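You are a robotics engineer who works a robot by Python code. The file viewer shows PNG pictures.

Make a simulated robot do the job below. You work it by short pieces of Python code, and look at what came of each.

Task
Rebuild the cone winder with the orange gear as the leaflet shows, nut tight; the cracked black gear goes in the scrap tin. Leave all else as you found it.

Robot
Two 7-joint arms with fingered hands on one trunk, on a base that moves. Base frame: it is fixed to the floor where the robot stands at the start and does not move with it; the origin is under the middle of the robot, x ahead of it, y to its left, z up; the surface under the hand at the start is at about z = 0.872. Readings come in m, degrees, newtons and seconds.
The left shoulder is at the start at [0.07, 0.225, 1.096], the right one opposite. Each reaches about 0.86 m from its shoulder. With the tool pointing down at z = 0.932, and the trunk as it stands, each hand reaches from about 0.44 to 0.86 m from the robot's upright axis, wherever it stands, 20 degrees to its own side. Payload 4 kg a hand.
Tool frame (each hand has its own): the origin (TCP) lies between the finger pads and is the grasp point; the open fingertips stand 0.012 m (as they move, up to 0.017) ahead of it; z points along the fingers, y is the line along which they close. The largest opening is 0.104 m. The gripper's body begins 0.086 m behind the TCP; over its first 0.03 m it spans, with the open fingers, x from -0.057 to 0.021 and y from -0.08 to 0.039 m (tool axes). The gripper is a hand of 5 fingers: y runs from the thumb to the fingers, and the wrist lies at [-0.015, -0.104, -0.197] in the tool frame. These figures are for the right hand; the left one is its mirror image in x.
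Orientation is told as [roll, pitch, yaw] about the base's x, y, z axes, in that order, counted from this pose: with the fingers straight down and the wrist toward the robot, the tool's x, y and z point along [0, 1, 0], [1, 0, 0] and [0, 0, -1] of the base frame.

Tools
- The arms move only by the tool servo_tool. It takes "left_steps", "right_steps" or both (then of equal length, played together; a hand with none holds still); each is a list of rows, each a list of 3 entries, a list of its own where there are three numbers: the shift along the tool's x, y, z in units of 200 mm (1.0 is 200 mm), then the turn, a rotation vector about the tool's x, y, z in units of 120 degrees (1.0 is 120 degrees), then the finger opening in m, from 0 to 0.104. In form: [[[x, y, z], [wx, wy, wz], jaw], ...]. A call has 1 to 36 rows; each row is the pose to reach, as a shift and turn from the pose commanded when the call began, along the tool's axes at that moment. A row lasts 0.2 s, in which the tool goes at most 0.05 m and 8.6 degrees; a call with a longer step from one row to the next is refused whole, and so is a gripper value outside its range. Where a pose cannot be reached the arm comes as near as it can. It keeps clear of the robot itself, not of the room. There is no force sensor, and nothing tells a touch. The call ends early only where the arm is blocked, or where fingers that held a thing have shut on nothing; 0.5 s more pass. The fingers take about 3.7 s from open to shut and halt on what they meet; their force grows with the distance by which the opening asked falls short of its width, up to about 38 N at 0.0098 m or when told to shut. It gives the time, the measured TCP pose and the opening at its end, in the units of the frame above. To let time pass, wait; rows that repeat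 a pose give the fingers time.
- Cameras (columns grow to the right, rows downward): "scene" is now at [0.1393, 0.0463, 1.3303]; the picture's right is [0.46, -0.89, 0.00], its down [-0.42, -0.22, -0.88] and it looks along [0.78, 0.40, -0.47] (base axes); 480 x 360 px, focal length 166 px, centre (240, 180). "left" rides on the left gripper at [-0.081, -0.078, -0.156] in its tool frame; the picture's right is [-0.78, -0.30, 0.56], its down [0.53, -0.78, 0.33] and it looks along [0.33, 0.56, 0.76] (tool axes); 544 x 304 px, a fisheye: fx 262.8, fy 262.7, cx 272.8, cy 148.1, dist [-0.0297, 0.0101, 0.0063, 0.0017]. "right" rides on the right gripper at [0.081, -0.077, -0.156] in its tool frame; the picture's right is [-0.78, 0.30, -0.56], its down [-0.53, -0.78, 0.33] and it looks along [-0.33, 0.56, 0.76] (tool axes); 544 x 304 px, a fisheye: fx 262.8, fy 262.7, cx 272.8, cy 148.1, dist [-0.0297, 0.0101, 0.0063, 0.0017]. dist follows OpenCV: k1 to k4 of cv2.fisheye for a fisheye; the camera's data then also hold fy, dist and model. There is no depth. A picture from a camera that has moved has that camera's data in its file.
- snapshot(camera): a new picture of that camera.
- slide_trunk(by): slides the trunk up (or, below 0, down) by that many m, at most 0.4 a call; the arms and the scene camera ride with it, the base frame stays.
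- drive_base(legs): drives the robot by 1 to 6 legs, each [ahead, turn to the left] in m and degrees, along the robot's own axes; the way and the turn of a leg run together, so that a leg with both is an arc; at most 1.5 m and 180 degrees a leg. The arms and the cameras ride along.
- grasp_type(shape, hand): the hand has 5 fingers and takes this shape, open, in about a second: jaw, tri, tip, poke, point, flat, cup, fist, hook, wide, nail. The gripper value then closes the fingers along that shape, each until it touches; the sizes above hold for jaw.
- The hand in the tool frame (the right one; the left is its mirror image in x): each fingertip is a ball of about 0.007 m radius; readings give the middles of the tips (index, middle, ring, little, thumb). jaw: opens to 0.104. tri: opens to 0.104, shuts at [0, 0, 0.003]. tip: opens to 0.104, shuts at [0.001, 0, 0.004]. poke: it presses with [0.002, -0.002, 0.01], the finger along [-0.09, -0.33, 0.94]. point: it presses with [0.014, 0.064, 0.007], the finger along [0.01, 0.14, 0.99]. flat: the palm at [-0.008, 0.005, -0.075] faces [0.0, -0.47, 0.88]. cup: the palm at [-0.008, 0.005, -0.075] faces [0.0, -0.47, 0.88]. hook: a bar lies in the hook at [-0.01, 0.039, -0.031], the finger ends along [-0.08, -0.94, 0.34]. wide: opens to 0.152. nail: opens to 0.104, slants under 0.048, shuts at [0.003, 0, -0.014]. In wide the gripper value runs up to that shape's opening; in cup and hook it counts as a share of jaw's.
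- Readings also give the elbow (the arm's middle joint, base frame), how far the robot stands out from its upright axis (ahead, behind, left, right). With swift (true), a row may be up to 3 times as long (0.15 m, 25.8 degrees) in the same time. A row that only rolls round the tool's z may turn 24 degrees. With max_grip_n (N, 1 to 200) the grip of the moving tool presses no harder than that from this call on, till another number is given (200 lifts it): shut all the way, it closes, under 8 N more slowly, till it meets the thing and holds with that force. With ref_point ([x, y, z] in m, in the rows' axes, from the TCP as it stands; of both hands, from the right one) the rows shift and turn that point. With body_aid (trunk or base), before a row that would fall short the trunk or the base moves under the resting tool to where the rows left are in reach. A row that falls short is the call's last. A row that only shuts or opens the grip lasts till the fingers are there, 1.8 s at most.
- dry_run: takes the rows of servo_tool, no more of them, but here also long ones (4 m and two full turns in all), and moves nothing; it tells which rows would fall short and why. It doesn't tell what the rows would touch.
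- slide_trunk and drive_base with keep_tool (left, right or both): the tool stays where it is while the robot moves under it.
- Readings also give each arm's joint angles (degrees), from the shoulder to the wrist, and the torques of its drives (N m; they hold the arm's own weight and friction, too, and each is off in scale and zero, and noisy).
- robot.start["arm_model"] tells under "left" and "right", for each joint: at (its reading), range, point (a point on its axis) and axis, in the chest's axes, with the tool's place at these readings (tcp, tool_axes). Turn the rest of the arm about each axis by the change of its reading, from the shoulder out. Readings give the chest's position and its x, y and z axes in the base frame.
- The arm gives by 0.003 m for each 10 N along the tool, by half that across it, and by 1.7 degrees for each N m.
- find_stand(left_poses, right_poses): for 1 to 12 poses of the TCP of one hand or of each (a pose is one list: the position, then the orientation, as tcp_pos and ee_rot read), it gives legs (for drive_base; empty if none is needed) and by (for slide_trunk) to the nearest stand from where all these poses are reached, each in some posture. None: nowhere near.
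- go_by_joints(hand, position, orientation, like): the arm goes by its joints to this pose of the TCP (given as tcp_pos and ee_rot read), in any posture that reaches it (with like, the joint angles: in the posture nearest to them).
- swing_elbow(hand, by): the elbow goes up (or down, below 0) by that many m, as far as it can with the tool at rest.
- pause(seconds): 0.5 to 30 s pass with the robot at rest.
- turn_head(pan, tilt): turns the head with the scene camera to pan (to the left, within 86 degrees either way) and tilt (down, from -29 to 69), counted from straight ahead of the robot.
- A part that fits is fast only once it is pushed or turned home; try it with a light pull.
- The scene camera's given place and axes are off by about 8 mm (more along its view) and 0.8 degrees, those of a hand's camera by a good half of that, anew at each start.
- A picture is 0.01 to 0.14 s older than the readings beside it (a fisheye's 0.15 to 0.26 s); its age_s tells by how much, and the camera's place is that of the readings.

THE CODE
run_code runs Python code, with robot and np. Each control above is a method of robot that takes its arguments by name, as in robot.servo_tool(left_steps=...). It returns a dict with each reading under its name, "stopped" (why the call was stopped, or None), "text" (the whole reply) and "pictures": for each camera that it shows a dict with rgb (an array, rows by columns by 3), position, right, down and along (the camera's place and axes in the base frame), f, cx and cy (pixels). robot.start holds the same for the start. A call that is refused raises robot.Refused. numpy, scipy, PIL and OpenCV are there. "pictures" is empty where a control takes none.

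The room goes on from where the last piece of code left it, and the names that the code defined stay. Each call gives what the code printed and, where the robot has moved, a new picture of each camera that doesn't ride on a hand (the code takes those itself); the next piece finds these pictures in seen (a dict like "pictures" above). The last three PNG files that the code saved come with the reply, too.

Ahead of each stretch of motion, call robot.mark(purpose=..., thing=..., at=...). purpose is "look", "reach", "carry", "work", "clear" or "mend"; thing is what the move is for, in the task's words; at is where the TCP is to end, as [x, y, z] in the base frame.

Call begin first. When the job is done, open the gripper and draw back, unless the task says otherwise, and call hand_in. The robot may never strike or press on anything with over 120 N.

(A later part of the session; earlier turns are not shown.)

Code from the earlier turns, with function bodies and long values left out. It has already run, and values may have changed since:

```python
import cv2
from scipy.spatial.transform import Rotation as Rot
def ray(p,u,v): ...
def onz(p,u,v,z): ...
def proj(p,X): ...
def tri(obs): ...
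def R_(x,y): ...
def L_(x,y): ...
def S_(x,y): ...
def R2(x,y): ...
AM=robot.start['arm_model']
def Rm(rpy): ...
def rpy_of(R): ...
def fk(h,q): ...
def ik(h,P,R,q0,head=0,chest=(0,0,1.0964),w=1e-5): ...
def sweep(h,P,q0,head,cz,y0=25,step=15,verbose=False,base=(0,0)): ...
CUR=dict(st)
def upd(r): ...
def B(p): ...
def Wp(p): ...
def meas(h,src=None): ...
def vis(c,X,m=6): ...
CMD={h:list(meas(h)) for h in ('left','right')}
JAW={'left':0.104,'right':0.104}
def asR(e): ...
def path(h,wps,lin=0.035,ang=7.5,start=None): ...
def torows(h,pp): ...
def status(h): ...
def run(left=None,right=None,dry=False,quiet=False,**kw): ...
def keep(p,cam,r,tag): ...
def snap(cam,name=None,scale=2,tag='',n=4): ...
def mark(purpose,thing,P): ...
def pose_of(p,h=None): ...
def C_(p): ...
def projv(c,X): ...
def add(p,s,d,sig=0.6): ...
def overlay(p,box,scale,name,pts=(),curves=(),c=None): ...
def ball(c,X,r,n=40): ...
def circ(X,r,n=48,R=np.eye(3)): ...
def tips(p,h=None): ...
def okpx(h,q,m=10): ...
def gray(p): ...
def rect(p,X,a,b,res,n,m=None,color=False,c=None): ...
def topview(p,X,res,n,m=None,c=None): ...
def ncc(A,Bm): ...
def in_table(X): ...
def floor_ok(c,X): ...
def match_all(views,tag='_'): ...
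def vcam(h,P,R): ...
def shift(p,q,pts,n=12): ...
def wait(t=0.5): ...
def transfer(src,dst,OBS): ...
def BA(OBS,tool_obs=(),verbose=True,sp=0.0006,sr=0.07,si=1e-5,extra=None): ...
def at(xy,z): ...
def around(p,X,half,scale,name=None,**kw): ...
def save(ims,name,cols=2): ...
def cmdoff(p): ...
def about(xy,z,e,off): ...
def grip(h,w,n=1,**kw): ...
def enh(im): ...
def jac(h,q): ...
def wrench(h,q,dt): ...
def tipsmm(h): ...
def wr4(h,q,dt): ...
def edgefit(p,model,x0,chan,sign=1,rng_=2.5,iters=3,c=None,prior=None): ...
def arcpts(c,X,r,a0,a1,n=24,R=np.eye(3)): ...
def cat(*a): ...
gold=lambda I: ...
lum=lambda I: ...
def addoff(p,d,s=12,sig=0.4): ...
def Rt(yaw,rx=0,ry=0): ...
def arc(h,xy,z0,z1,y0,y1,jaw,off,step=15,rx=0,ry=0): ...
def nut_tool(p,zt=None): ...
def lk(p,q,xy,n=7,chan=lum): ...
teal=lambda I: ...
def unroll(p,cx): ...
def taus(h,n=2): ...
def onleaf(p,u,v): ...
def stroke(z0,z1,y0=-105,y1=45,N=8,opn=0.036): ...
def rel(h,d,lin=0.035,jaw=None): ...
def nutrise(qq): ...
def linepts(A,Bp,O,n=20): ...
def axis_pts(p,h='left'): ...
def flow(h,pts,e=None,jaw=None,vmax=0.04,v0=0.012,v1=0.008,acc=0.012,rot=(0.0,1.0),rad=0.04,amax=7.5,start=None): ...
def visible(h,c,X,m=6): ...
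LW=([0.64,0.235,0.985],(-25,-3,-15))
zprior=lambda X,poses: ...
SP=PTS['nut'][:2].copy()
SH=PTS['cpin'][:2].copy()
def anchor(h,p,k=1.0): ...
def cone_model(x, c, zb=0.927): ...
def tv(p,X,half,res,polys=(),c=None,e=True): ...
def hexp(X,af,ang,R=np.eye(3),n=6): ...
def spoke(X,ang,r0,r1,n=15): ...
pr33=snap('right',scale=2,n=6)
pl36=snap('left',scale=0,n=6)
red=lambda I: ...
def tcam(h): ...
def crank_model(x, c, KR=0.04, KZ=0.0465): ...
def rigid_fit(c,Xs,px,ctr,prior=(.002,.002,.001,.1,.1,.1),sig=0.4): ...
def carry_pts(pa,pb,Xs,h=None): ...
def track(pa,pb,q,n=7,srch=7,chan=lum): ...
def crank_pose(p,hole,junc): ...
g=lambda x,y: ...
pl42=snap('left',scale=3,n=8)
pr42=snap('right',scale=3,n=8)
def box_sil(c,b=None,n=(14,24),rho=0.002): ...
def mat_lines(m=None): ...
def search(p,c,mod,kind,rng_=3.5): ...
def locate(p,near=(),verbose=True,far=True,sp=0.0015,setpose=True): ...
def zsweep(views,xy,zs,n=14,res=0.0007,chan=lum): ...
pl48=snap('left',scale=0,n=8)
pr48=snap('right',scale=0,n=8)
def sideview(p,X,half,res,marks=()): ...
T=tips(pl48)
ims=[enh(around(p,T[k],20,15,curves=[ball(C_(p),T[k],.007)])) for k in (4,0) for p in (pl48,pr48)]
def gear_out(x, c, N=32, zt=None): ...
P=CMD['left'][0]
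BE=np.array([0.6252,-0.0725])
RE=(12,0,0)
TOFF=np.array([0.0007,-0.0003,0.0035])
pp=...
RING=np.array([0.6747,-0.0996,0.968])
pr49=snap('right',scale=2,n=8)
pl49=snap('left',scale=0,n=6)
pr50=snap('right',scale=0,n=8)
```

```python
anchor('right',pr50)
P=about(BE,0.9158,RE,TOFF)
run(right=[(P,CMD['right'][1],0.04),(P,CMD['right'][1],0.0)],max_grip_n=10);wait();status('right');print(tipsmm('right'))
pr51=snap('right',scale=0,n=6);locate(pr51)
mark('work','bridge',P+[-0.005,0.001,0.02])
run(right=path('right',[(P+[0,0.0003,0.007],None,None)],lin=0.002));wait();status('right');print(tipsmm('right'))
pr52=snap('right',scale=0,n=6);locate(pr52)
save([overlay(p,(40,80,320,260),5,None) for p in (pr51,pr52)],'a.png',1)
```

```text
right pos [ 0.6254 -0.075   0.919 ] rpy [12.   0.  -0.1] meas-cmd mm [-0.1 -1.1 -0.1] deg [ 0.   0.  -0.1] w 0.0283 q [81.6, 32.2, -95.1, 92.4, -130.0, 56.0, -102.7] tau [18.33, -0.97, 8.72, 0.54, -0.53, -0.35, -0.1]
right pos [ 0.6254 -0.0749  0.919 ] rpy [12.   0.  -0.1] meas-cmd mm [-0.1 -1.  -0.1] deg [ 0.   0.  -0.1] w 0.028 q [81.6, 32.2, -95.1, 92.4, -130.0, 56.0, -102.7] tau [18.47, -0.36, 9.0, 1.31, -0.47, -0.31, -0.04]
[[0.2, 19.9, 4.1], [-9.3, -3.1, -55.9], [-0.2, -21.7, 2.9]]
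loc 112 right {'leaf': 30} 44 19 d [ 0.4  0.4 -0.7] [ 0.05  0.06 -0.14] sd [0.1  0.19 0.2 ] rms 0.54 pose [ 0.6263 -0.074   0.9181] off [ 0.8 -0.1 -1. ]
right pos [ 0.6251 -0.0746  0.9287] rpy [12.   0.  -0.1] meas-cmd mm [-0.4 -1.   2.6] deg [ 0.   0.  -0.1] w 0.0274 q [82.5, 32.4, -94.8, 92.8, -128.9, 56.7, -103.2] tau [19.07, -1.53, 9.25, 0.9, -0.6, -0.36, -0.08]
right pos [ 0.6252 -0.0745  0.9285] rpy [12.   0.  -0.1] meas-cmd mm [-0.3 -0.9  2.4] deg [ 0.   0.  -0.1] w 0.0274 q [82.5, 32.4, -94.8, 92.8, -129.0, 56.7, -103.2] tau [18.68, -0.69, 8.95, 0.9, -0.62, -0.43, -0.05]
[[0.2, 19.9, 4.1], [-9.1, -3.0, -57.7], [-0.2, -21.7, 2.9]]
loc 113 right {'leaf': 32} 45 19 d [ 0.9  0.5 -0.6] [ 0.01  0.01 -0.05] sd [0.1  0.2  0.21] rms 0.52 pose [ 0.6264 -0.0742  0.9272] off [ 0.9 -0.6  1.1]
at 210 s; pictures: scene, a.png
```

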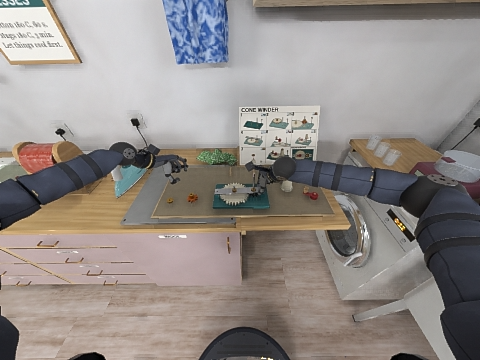

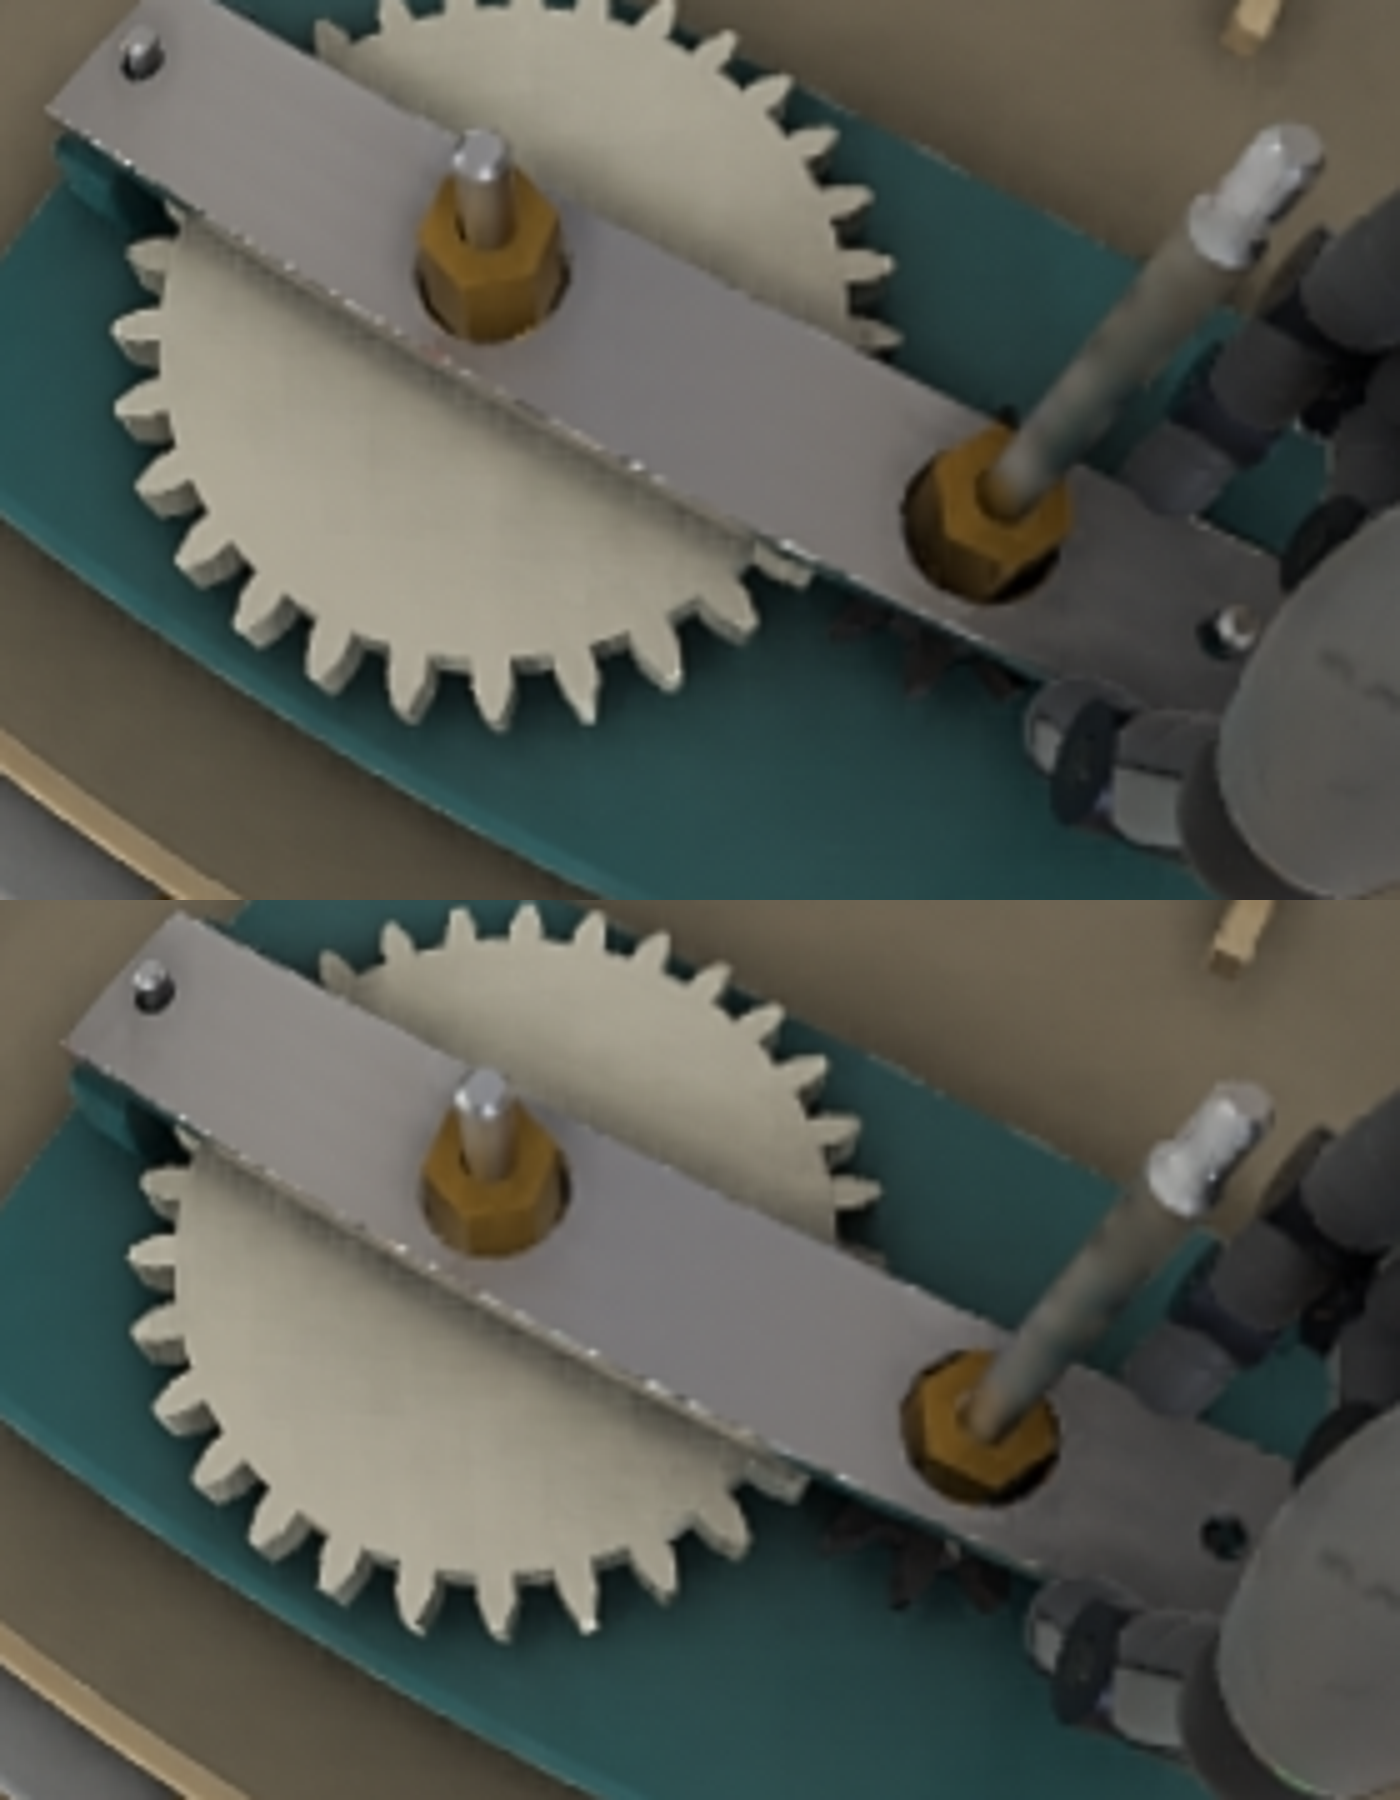

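```python
import inspect
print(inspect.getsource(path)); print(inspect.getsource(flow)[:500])
pr53=snap('right',scale=2); pl53=snap('left',scale=2); ps53=snap('scene',scale=2)
status('right');status('left');print(tipsmm('right'))
```

```text
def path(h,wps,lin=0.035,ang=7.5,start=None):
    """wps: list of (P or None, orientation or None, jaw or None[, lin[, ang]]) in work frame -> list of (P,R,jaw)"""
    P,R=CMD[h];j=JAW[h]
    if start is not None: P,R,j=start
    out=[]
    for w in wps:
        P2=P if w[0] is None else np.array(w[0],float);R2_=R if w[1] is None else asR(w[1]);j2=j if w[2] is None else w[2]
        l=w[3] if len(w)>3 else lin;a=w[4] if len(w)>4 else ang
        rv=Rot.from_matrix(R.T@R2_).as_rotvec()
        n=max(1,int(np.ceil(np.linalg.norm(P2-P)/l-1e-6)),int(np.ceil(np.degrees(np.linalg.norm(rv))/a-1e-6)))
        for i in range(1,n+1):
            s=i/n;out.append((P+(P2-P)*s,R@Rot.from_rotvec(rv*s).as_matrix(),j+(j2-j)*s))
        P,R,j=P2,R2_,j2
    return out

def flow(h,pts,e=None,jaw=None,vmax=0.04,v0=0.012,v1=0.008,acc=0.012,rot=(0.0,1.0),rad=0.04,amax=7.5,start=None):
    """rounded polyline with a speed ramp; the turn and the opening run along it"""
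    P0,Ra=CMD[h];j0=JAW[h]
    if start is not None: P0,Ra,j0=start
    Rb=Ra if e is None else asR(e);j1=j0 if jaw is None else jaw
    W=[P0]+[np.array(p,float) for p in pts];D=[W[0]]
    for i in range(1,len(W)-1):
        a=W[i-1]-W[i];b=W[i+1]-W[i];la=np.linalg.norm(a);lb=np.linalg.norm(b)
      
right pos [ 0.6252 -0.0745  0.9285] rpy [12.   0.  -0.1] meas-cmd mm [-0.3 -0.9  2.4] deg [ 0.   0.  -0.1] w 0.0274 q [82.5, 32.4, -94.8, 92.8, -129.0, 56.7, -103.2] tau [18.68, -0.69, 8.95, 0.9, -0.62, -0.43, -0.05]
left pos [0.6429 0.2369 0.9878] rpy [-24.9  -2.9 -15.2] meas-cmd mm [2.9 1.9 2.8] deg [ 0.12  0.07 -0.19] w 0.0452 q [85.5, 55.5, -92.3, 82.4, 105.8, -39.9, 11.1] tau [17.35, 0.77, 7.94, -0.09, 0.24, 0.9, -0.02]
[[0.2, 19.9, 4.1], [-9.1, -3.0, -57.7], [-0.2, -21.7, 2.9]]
at 210 s; pictures: right.png, left.png, scene.png
```

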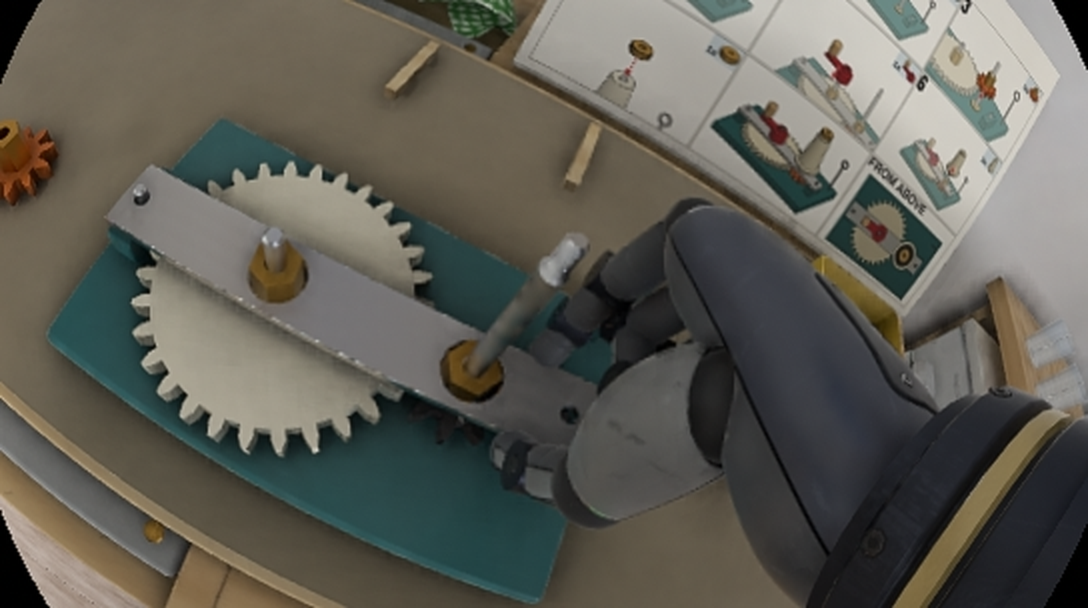

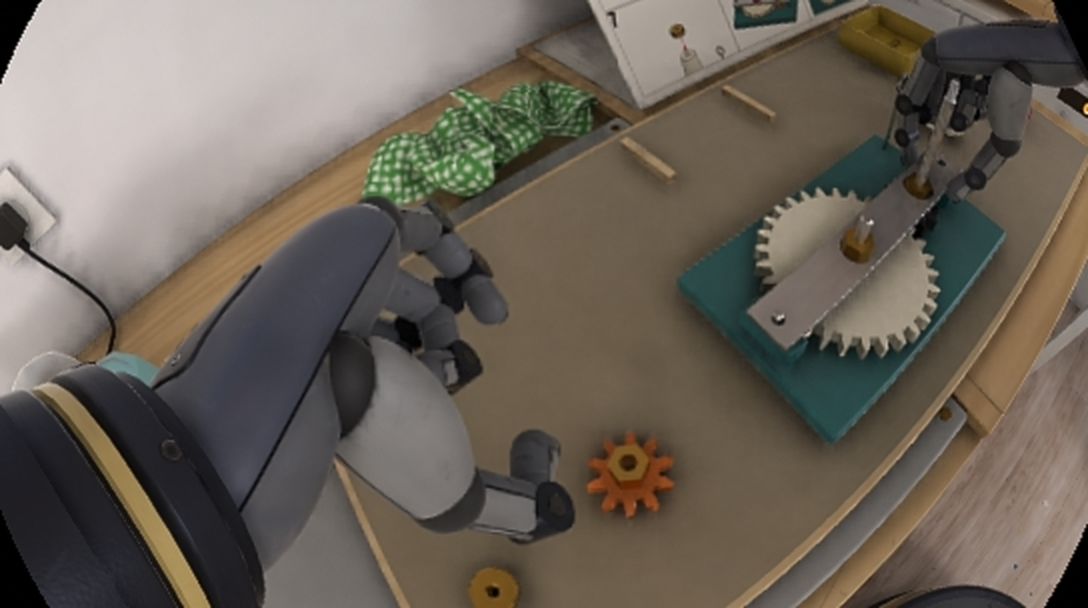

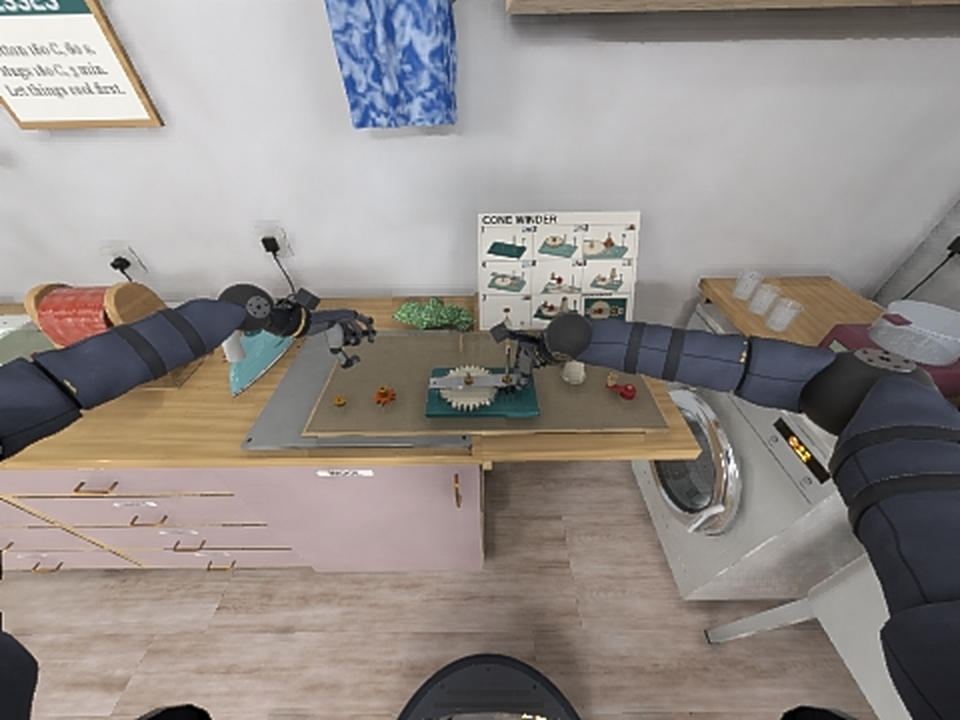

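```python
P=CMD['right'][0]+np.array([-0.0006,0.0022,0.0133])
mark('work','bridge',P)
run(right=path('right',[(P,None,0.0)],lin=0.005),max_grip_n=10)
wait(0.5)
pr54=snap('right',scale=0);locate(pr54);pl54=snap('left',scale=0)
X=np.array([0.6253,0.0,0.925])
save([around(pr54,X,(140,90),4),around(pl54,X,(70,45),8)],'a.png',1)
print(tipsmm('right'))
```

```text
right pos [ 0.6258 -0.0732  0.9402] rpy [12.   0.  -0.2] meas-cmd mm [ 0.9 -1.8  0.8] deg [ 0.   0.  -0.2] w 0.0274 q [83.6, 32.3, -94.2, 93.1, -127.8, 57.9, -103.6] tau [19.18, -1.12, 8.98, 1.01, -0.59, -0.41, -0.03]
loc 117 right {'leaf': 33} 47 21 d [ 0.8  0.9 -0. ] [ 0.07  0.05 -0.1 ] sd [0.1  0.2  0.21] rms 0.5 pose [ 0.6267 -0.0722  0.9392] off [ 1.8 -0.8 -0.2]
[[0.2, 19.9, 4.1], [-9.1, -3.0, -57.7], [-0.2, -21.7, 2.9]]
at 211 s; pictures: scene, a.png
```

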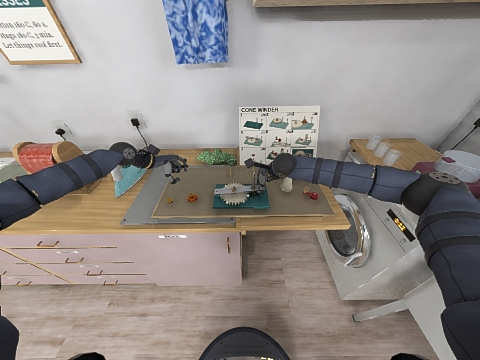

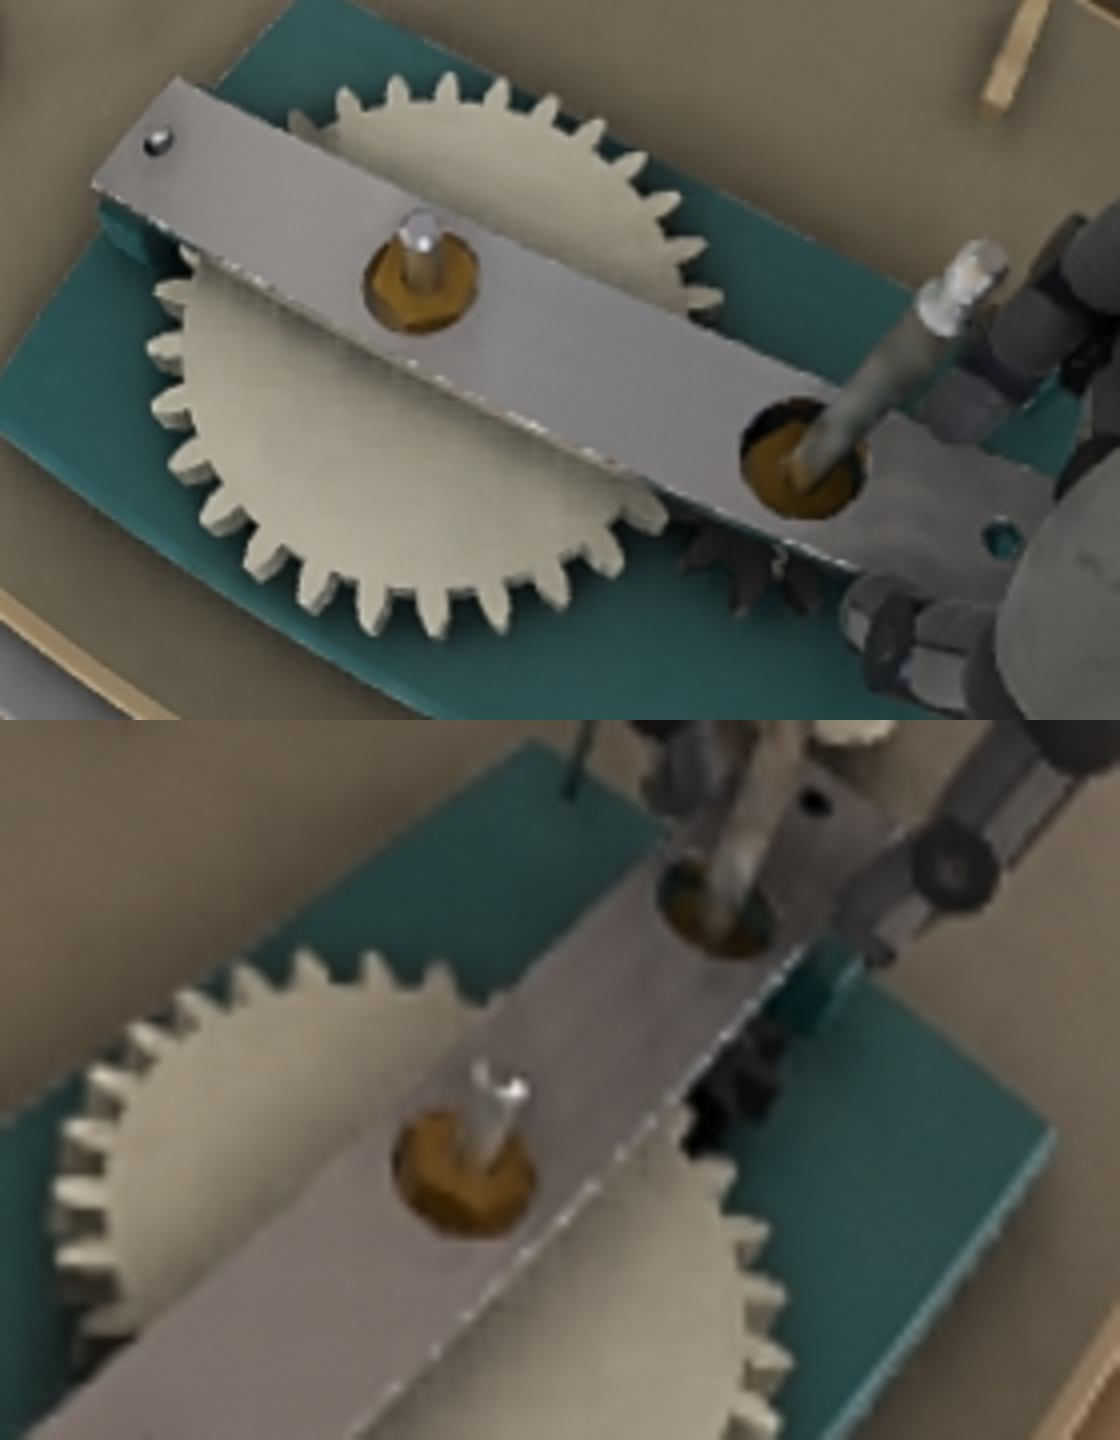

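```python
BC=np.array([0.62535,0.0087,0.9185])
def bpose(x): return BC+np.array(x[:3]),Rot.from_rotvec(x[3:6]).as_matrix()
def bcurves(x,hw=0.016,hl=0.1075):
    O,R=bpose(x);cs=[]
    K=np.array([[hw,hl,0],[hw,-hl,0],[-hw,-hl,0],[-hw,hl,0],[hw,hl,0]])
    for a,b in zip(K[:-1],K[1:]): cs.append(O+np.linspace(a,b,int(np.linalg.norm(b-a)/0.004))@R.T)
    for v,r in ((-0.0583,.012),(0.0227,.012),(-.0975,.00375),(.0975,.00375)): cs.append(circ(O+R@[0,v,0],r,24 if r>.01 else 10,R))
    return cs
locate(pl54)
a=-0.0211/0.1885
x0=[0.0006,0.001,0.1075*0.112,a,0,0.005]
save([around(pr54,X,(140,90),4,curves=bcurves(x0)),around(pl54,X,(93.333.__int__(),60),6,curves=bcurves(x0))[:720,:1116].repeat(1,0) if False else cv2.resize(around(pl54,X,(93,60),6,curves=bcurves(x0)),(1120,720))],'a.png',1)
```

```text
loc 118 left {'leaf': 5, 'floo': 4} 55 49 d [ 0.1 -0.8 -0.3] [ 0.05 -0.07 -0.01] sd [0.21 0.22 0.27] rms 0.58 pose [0.6429 0.2359 0.9875] off [2.9 0.9 2.5]
at 211 s; pictures: a.png
```

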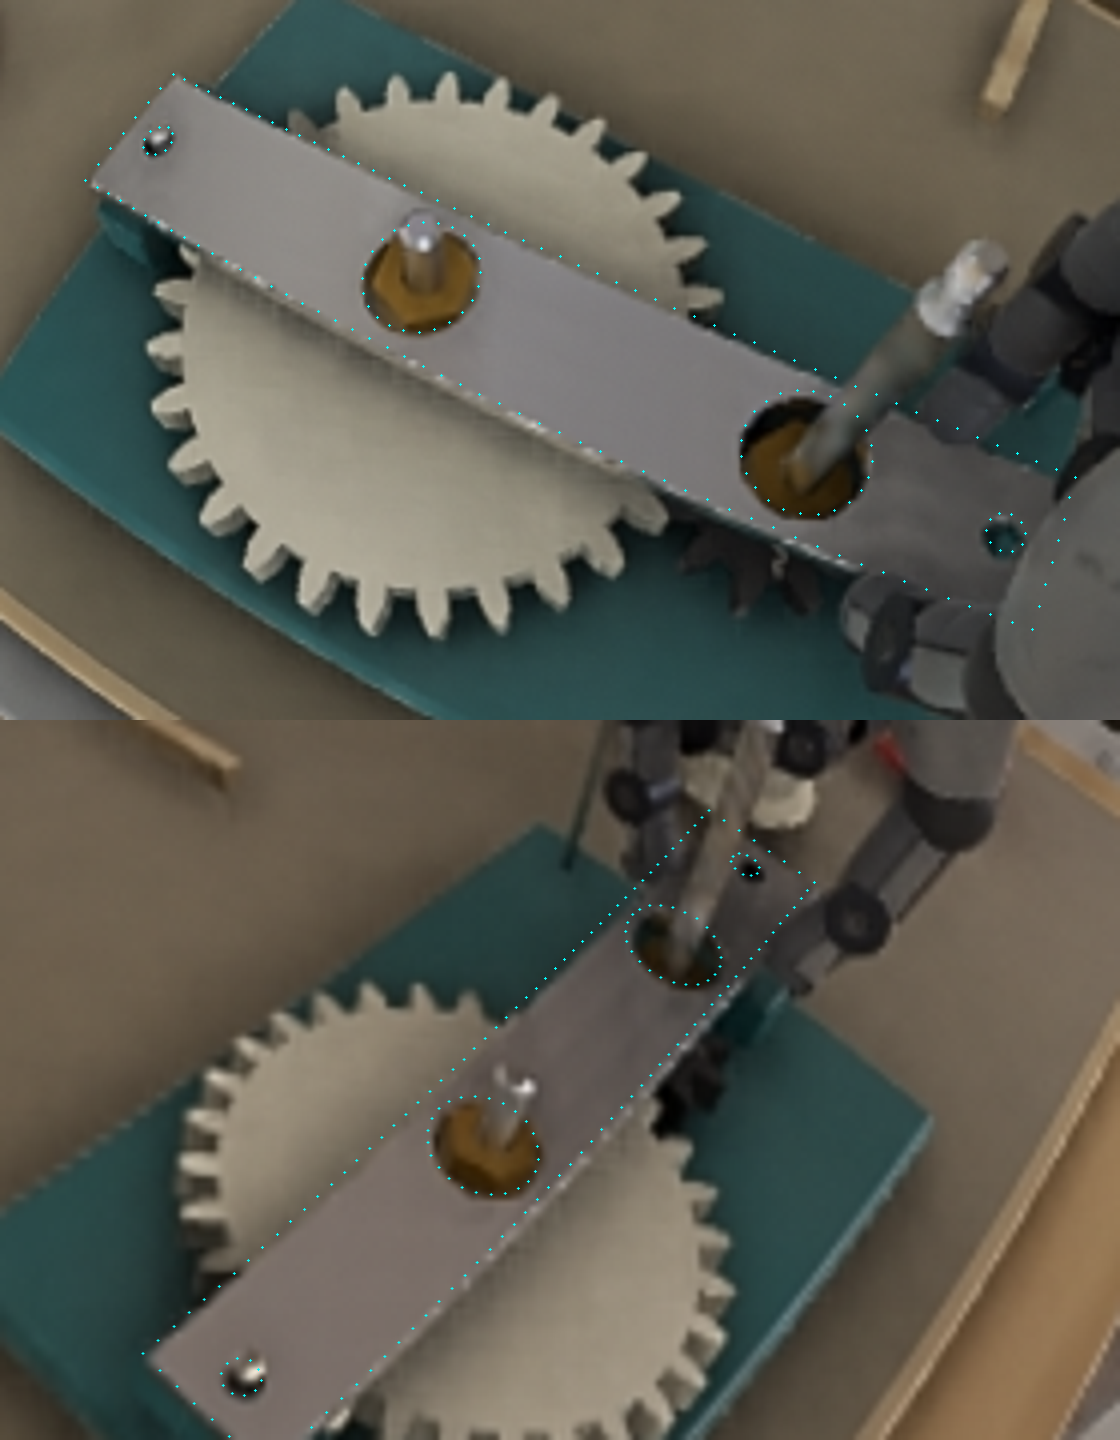

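```python
blue=lambda I:I[...,2]
def bmodel(x,c,hw=0.016,hl=0.1075,rh=0.012,vr=(-0.05,0.105),holes=(-0.0583,0.0227),ends=(1,)):
    O,R=bpose(x)
    if len(x)>6: hw=x[6];rh=x[7]
    T=lambda p:O+R@np.array(p)
    L=[linepts(T([hw,vr[0],0]),T([hw,vr[1],0]),R[:,0],40),linepts(T([-hw,vr[0],0]),T([-hw,vr[1],0]),-R[:,0],40)]
    for s in ends: L.append(linepts(T([-.013,s*hl,0]),T([.013,s*hl,0]),s*R[:,1],10))
    for v in holes: L.append(arcpts(c,T([0,v,0]),rh,-130,130,30,R))
    return cat(*L)
xb,e=edgefit([pr54,pl54],bmodel,x0+[.016,.012],blue,sign=0,prior=[.003,.003,.003,.05,.05,.05,.001,.001]);print(xb[:3]*1000,np.degrees(xb[3:6]),xb[6:],e)
O,R=bpose(xb)
for v in (-0.0583,0.0227,0.0975): print(v,O+R@[0,v,0])
save([around(pr54,X,(140,90),4,curves=bcurves(xb)),cv2.resize(around(pl54,X,(93,60),6,curves=bcurves(xb)),(1120,720))],'a.png',1)
```

```text
[-0.6109  0.8444 11.2835] [-6.4802  0.6295 -0.1235] [0.0164 0.0116] 0.42836286959095077
-0.0583 [ 0.6246 -0.0484  0.9364]
0.0227 [0.6248 0.0321 0.9272]
0.0975 [0.6249 0.1064 0.9188]
at 211 s; pictures: a.png
```

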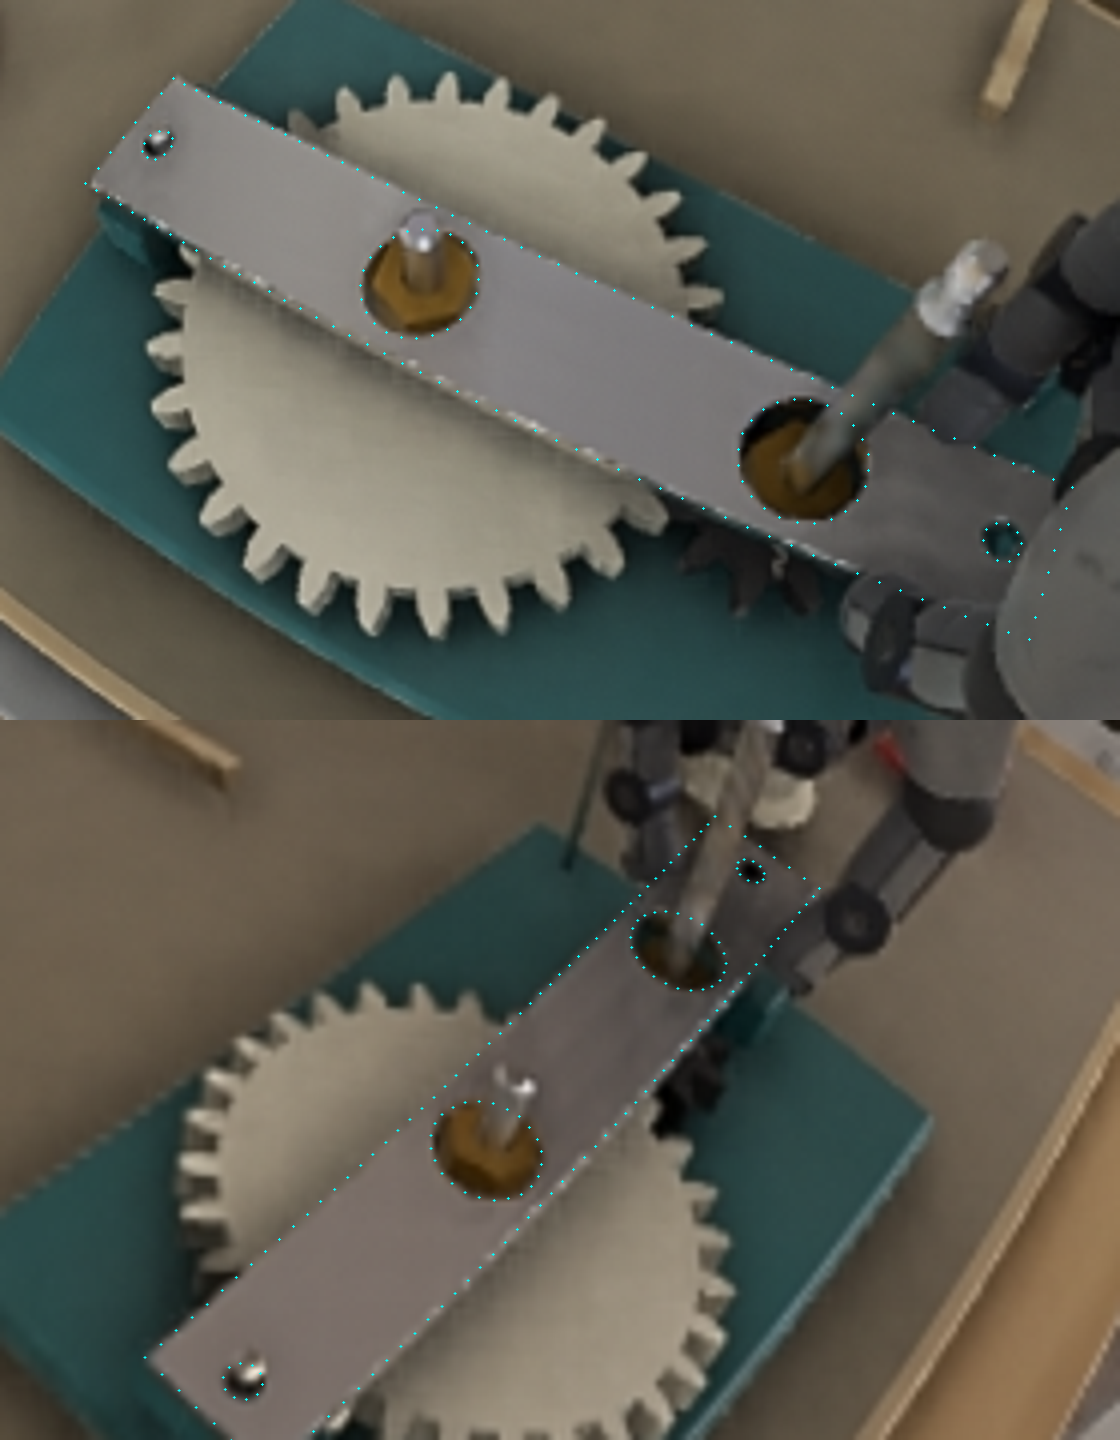

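```python
qr=np.array(CUR['right_joint angles']);ql=np.array(CUR['left_joint angles'])
print(Wp(CUR['chest position']))
for bx in (0,0.03,0.05,0.06,0.08):
    out=[]
    for h,q,P,e in (('right',qr,[0.798,-0.082,0.893],(12,0,0)),('right',qr,[0.798,-0.082,0.893],(20,0,0)),('left',ql,[0.798,0.072,0.893],(-22,0,0)),('left',ql,[0.798,0.0,0.893],(0,0,0)),('right',qr,[0.798,0.0,0.893],(0,0,0))):
        s,err=ik(h,P,Rm(e),q,0,(bx,0,1.206));out.append(round(err*1000,1))
    print(bx,out)
for h,q,P,e in (('left',ql,[0.625,0.082,0.924],(-22,0,0)),('left',ql,[0.625,0.082,1.035],(-22,0,0)),('right',qr,[0.625,-0.072,1.035],(12,0,0)),('right',qr,[0.625,-0.072,1.035],(20,0,0))):
    print(h,P,e,ik(h,P,Rm(e),q,0,(0,0,1.206)))
print(AM['right']['range'],AM['left']['range'])
# rails
rl=[np.linspace([0.774,v+d,0.888],[0.834,v+d,0.888],12) for v in (0.055,-0.065) for d in (-.004,.004)]
XR=np.array([0.80,-0.005,0.888])
save([tv(pr54,XR,0.09,0.0003,rl),tv(pl54,XR,0.09,0.0003,rl)],'a.png',2)
LE=(-22,0,0)
pp=flow('left',[[0.6225,0.10,0.965],[0.6225,0.086,0.94]],LE,0.046)
run(left=pp+path('left',[([0.6225,0.082,0.922],None,None)],start=pp[-1]),dry=True);
```

```text
[ 0.0012 -0.0001  1.2063]
0 [np.float64(0.3), np.float64(0.1), np.float64(0.3), np.float64(20.4), np.float64(20.4)]
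0.03 [np.float64(0.0), np.float64(0.0), np.float64(0.0), np.float64(0.0), np.float64(0.1)]
0.05 [np.float64(0.0), np.float64(0.0), np.float64(0.0), np.float64(0.0), np.float64(0.0)]
0.06 [np.float64(0.0), np.float64(0.0), np.float64(0.0), np.float64(0.0), np.float64(0.0)]
0.08 [np.float64(0.0), np.float64(0.0), np.float64(0.0), np.float64(0.0), np.float64(0.0)]
left [0.625, 0.082, 0.924] (-22, 0, 0) (array([ 74.1019,  38.3558, -86.1185,  93.9927,  51.4847, -49.5011,
        73.8347]), np.float64(7.082653867603315e-06))
left [0.625, 0.082, 1.035] (-22, 0, 0) (array([ 91.2198,  39.689 , -90.6405,  97.0507,  65.9665, -54.8196,
        72.842 ]), np.float64(5.84723237412381e-06))
right [0.625, -0.072, 1.035] (12, 0, 0) (array([  92.1385,   33.5355,  -89.6822,   95.1527, -117.7587,   65.5861,
       -108.1028]), np.float64(6.719469651811593e-07))
right [0.625, -0.072, 1.035] (20, 0, 0) (array([  89.3866,   37.2835,  -87.5863,   96.4501, -116.3213,   58.9947,
       -107.1912]), np.float64(6.923004725368549e-07))
[[-66.0, 170.0], [-23.0, 147.0], [-147.0, 147.0], [2.0, 144.0], [-164.0, 164.0], [-115.0, 115.0], [-172.0, 172.0]] [[-66.0, 170.0], [-23.0, 147.0], [-147.0, 147.0], [2.0, 144.0], [-164.0, 164.0], [-115.0, 115.0], [-172.0, 172.0]]
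7 rows every row is in reach
left fingertips at the last pose, as now bent (base frame): [[0.554, 0.354, 0.936], [0.515, 0.36, 0.963], [0.504, 0.374, 0.964], [0.498, 0.386, 0.966], [0.499, 0.329, 0.937]]
at 211 s; pictures: scene, a.png
```

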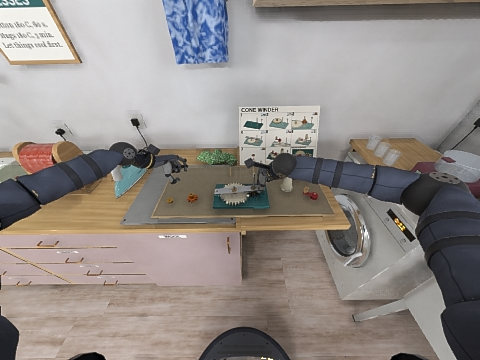

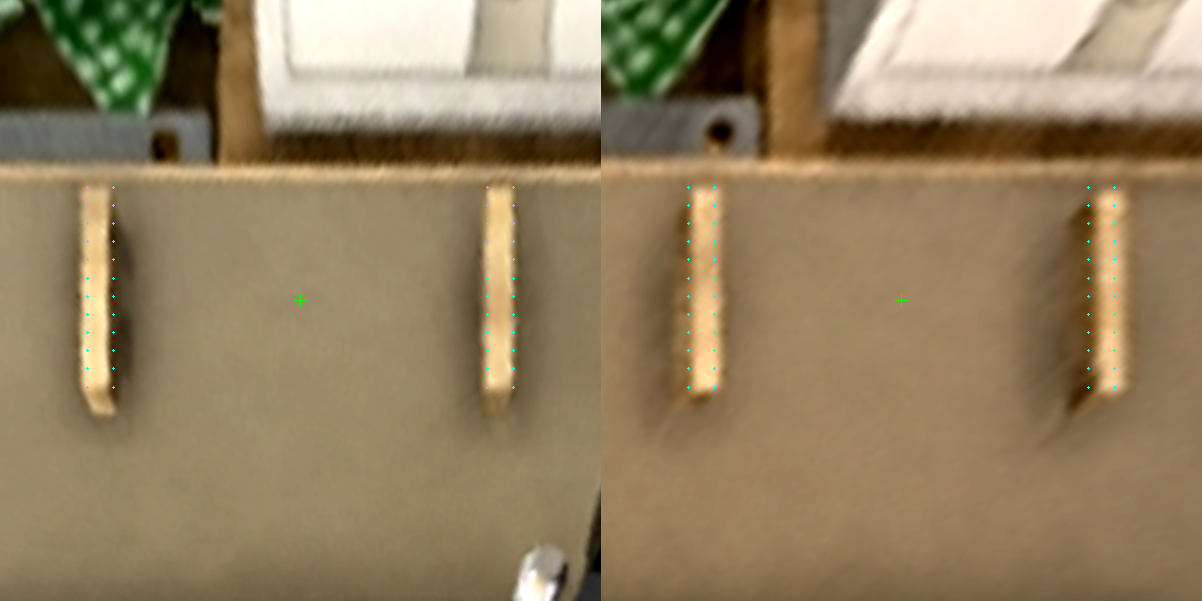

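```python
BL=np.array([0.6253,0.082])
POFF=np.array([0,-0.0009,0.0035])
G=about(BL,0.9205,LE,POFF)
mark('reach','bridge',G)
upd(robot.grasp_type(shape='tip',hand='left'));JAW['left']=0.104
anchor('left',pl54);anchor('right',pr54)
pl_=flow('left',[G+[0,0.022,0.045],G+[0,0.003,0.012]],LE,0.046,vmax=0.024,rot=(0,0.9))
n=len(pl_);print(n)
pr_=[(CMD['right'][0],CMD['right'][1],0.0)]*0+path('right',[(CMD['right'][0]+[0.0003,0.0009,0.006],None,0.0)],lin=0.002)
run(left=pl_,right=pr_,max_grip_n=10)
wait(0.5)
pr55=snap('right',scale=0);locate(pr55);pl55=snap('left',scale=2);locate(pl55)
print(tipsmm('left'),tipsmm('right'),tips(pl55)[0],tips(pl55)[4])
xb2=xb.copy();xb2[3]-=0.006/0.185;xb2[2]+=0.0034;xb2[1]+=0.0005
save([around(pr55,X,(140,90),4,curves=bcurves(xb2)),around(pl55,X,(140,90),4,curves=bcurves(xb2))],'a.png',1)
```

```text
8
left pos [0.6232 0.0859 0.9354] rpy [-21.7   0.1   0.2] meas-cmd mm [-3.  -0.4 -0.3] deg [0.3 0.1 0.2] w 0.0441 q [87.0, 39.2, -102.2, 95.4, 55.3, -42.7, 81.5] tau [18.36, 0.68, 7.67, 0.42, -0.36, 0.64, -0.02]
right pos [ 0.6254 -0.0712  0.9462] rpy [12.   0.  -0.1] meas-cmd mm [-1.6  0.1  1. ] deg [ 0.   0.  -0.1] w 0.0274 q [84.1, 32.3, -94.0, 93.4, -127.2, 58.4, -103.7] tau [19.33, -0.71, 9.58, 1.26, -0.6, -0.48, -0.05]
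loc 119 right {'leaf': 33} 39 22 d [ 0.8 -0.3  0.1] [ 0.02  0.04 -0.04] sd [0.11 0.22 0.23] rms 0.46 pose [ 0.6265 -0.0715  0.9458] off [-0.5 -0.3  0.6]
loc 120 left {'leaf': 1} 36 27 d [ 1.5 -0.  -0.4] [ 0.   -0.   -0.04] sd [0.14 0.27 0.28] rms 0.43 pose [0.6253 0.0864 0.9349] off [-0.9  0.1 -0.9]
[[0.0, 29.7, 3.8], [8.9, -3.6, -47.7], [0.4, -31.2, 2.6]] [[0.2, 19.9, 4.1], [-9.1, -3.0, -57.7], [-0.2, -21.7, 2.9]] [0.655  0.085  0.9314] [0.5941 0.0858 0.9323]
at 215 s; pictures: scene, left.png, a.png
```

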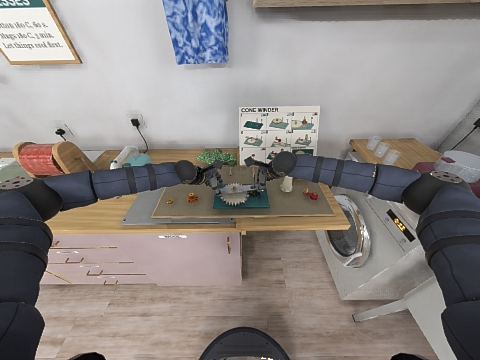

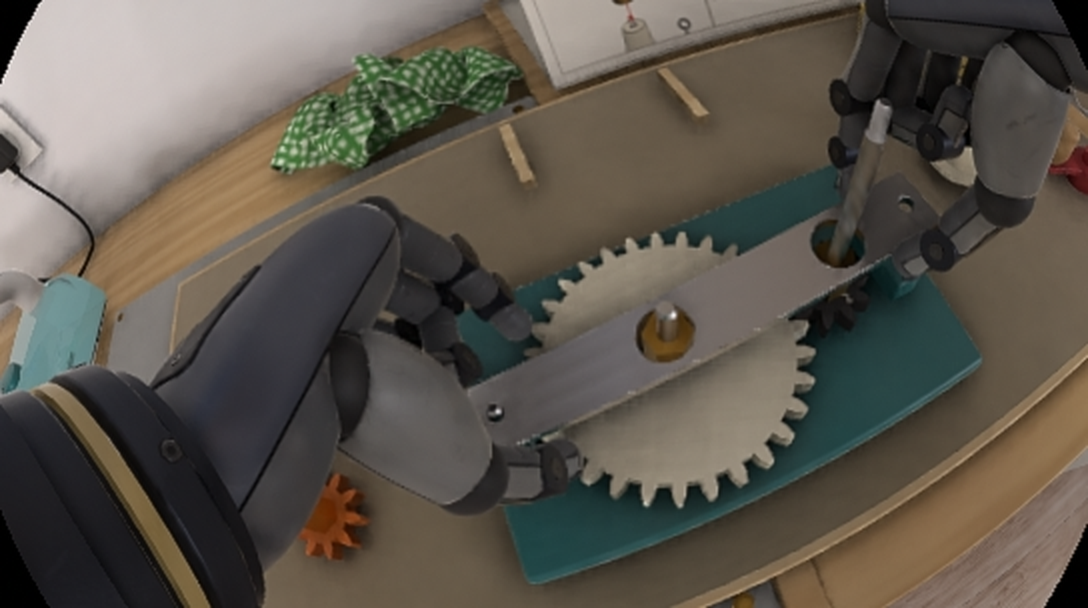

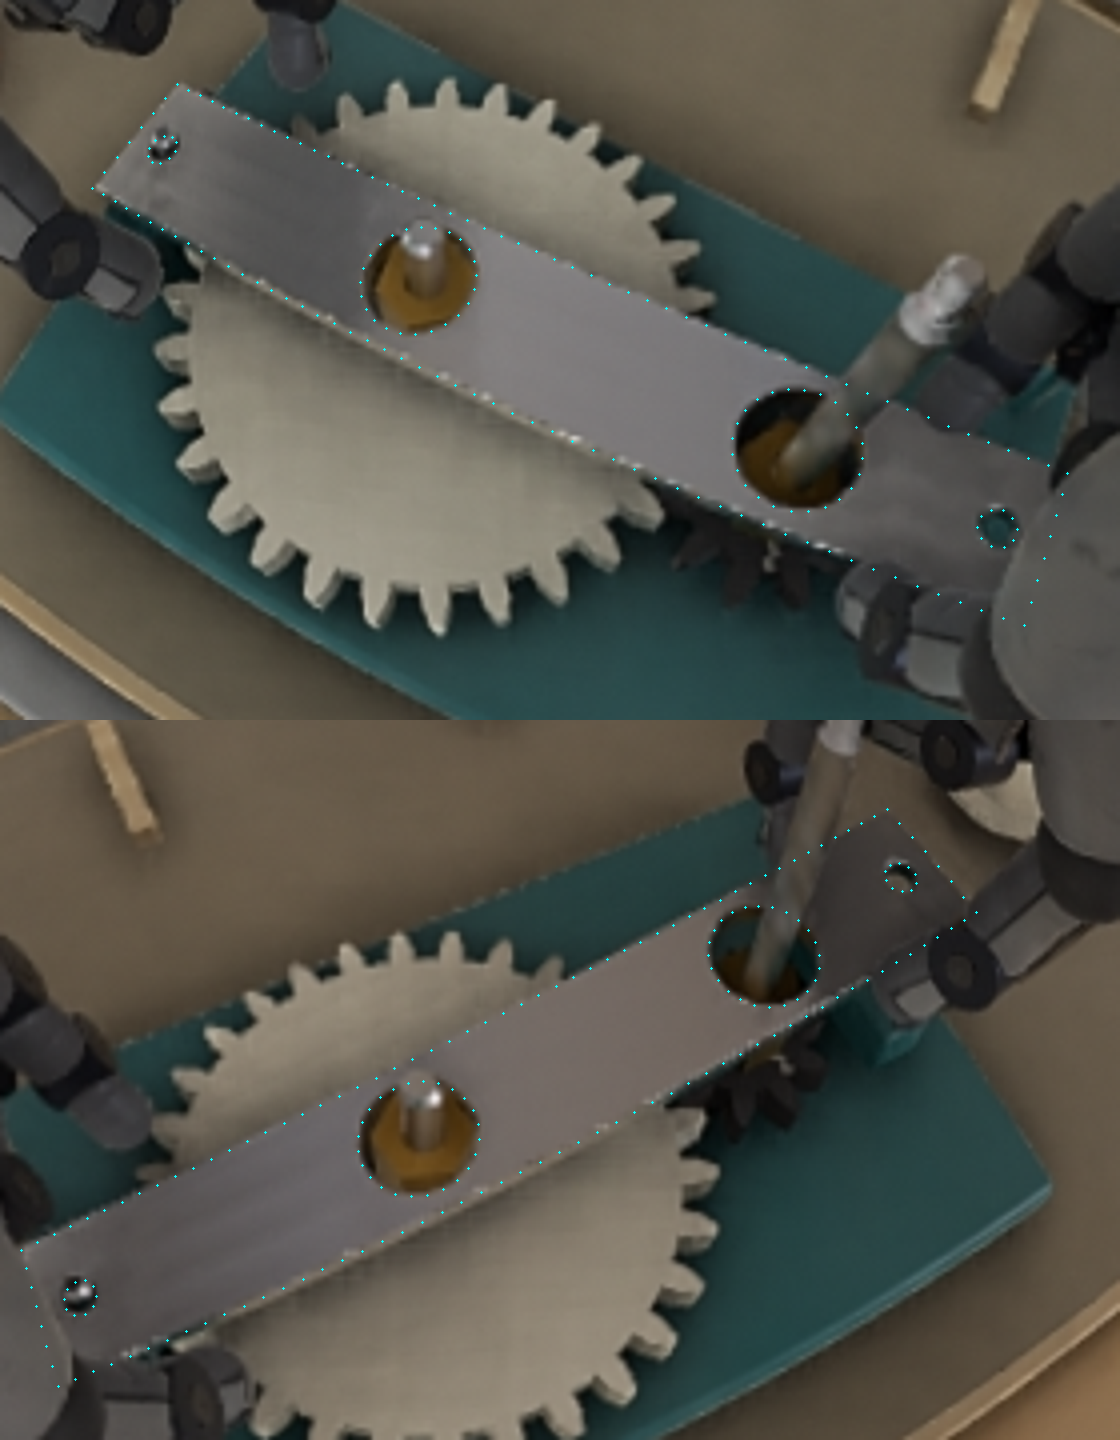

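```python
xb,e=edgefit([pr55,pl55],lambda x,c:bmodel(x,c,vr=(-0.04,0.085)),xb2,blue,sign=0,prior=[.003,.003,.003,.05,.05,.05,.001,.001]);print(xb[:3]*1000,np.degrees(xb[3:6]),xb[6:],e)
O,R=bpose(xb)
for v in (-0.0812,-0.0583,0.0227,0.0735,0.0975): print(v,O+R@[0,v,0])
T=O+R@[0,0.0735,-0.0027]
G=about([0.6253,T[1]],T[2],LE,POFF);print(T,G)
anchor('left',pl55)
run(left=path('left',[(G,LE,0.043)],lin=0.005))
wait(0.5)
pl56=snap('left',scale=0);locate(pl56);print(tips(pl56)[0],tips(pl56)[4])
```

```text
[-0.419   1.131  14.3704] [-8.2089  1.7294  0.0428] [0.0168 0.0117] 0.39073339989468703
-0.0812 [ 0.6252 -0.0705  0.9445]
-0.0583 [ 0.6251 -0.0479  0.9412]
0.0227 [0.6249 0.0323 0.9296]
0.0735 [0.6247 0.0826 0.9224]
0.0975 [0.6246 0.1063 0.919 ]
[0.6246 0.0822 0.9197] [0.6262 0.0835 0.923 ]
left pos [0.6249 0.084  0.9233] rpy [-21.8   0.    0.1] meas-cmd mm [-1.3  0.5  0.3] deg [0.2 0.  0.1] w 0.0431 q [85.4, 38.4, -102.2, 94.4, 53.6, -42.1, 82.2] tau [18.71, 0.14, 7.87, 0.44, -0.45, 0.67, 0.01]
loc 121 left {} 35 30 d [ 1.1 -0.5 -0.5] [ 0.01  0.05 -0.09] sd [0.13 0.28 0.26] rms 0.5 pose [0.6261 0.0829 0.9228] off [-0.1 -0.6 -0.2]
[0.6551 0.0815 0.9185] [0.5963 0.0816 0.9199]
at 216 s; pictures: scene
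```

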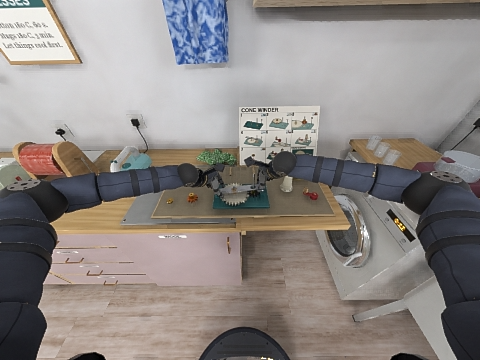

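```python
grip('left',0.0,n=2,max_grip_n=10);print(tipsmm('left'))
pl57=snap('left',scale=0);pr57=snap('right',scale=0)
locate(pl57)
save([around(pr57,G,(60,45),8),around(pl57,G,(60,45),8)],'a.png',1)
```

```text
left pos [0.6251 0.0839 0.9232] rpy [-21.8  -0.1   0.1] meas-cmd mm [-1.1  0.4  0.2] deg [ 0.2 -0.1  0.1] w 0.0262 q [85.4, 38.4, -102.2, 94.5, 53.5, -42.1, 82.4] tau [18.06, 0.89, 7.32, 1.03, -0.29, 0.53, -0.01]
[[-0.5, 19.9, 4.5], [9.2, -4.1, -53.8], [0.3, -22.4, 3.5]]
loc 122 left {} 35 29 d [ 1.1 -0.8 -0.8] [ 0.01  0.06 -0.11] sd [0.13 0.28 0.26] rms 0.52 pose [0.6264 0.0826 0.9223] off [ 0.2 -0.9 -0.7]
at 218 s; pictures: scene, a.png
```

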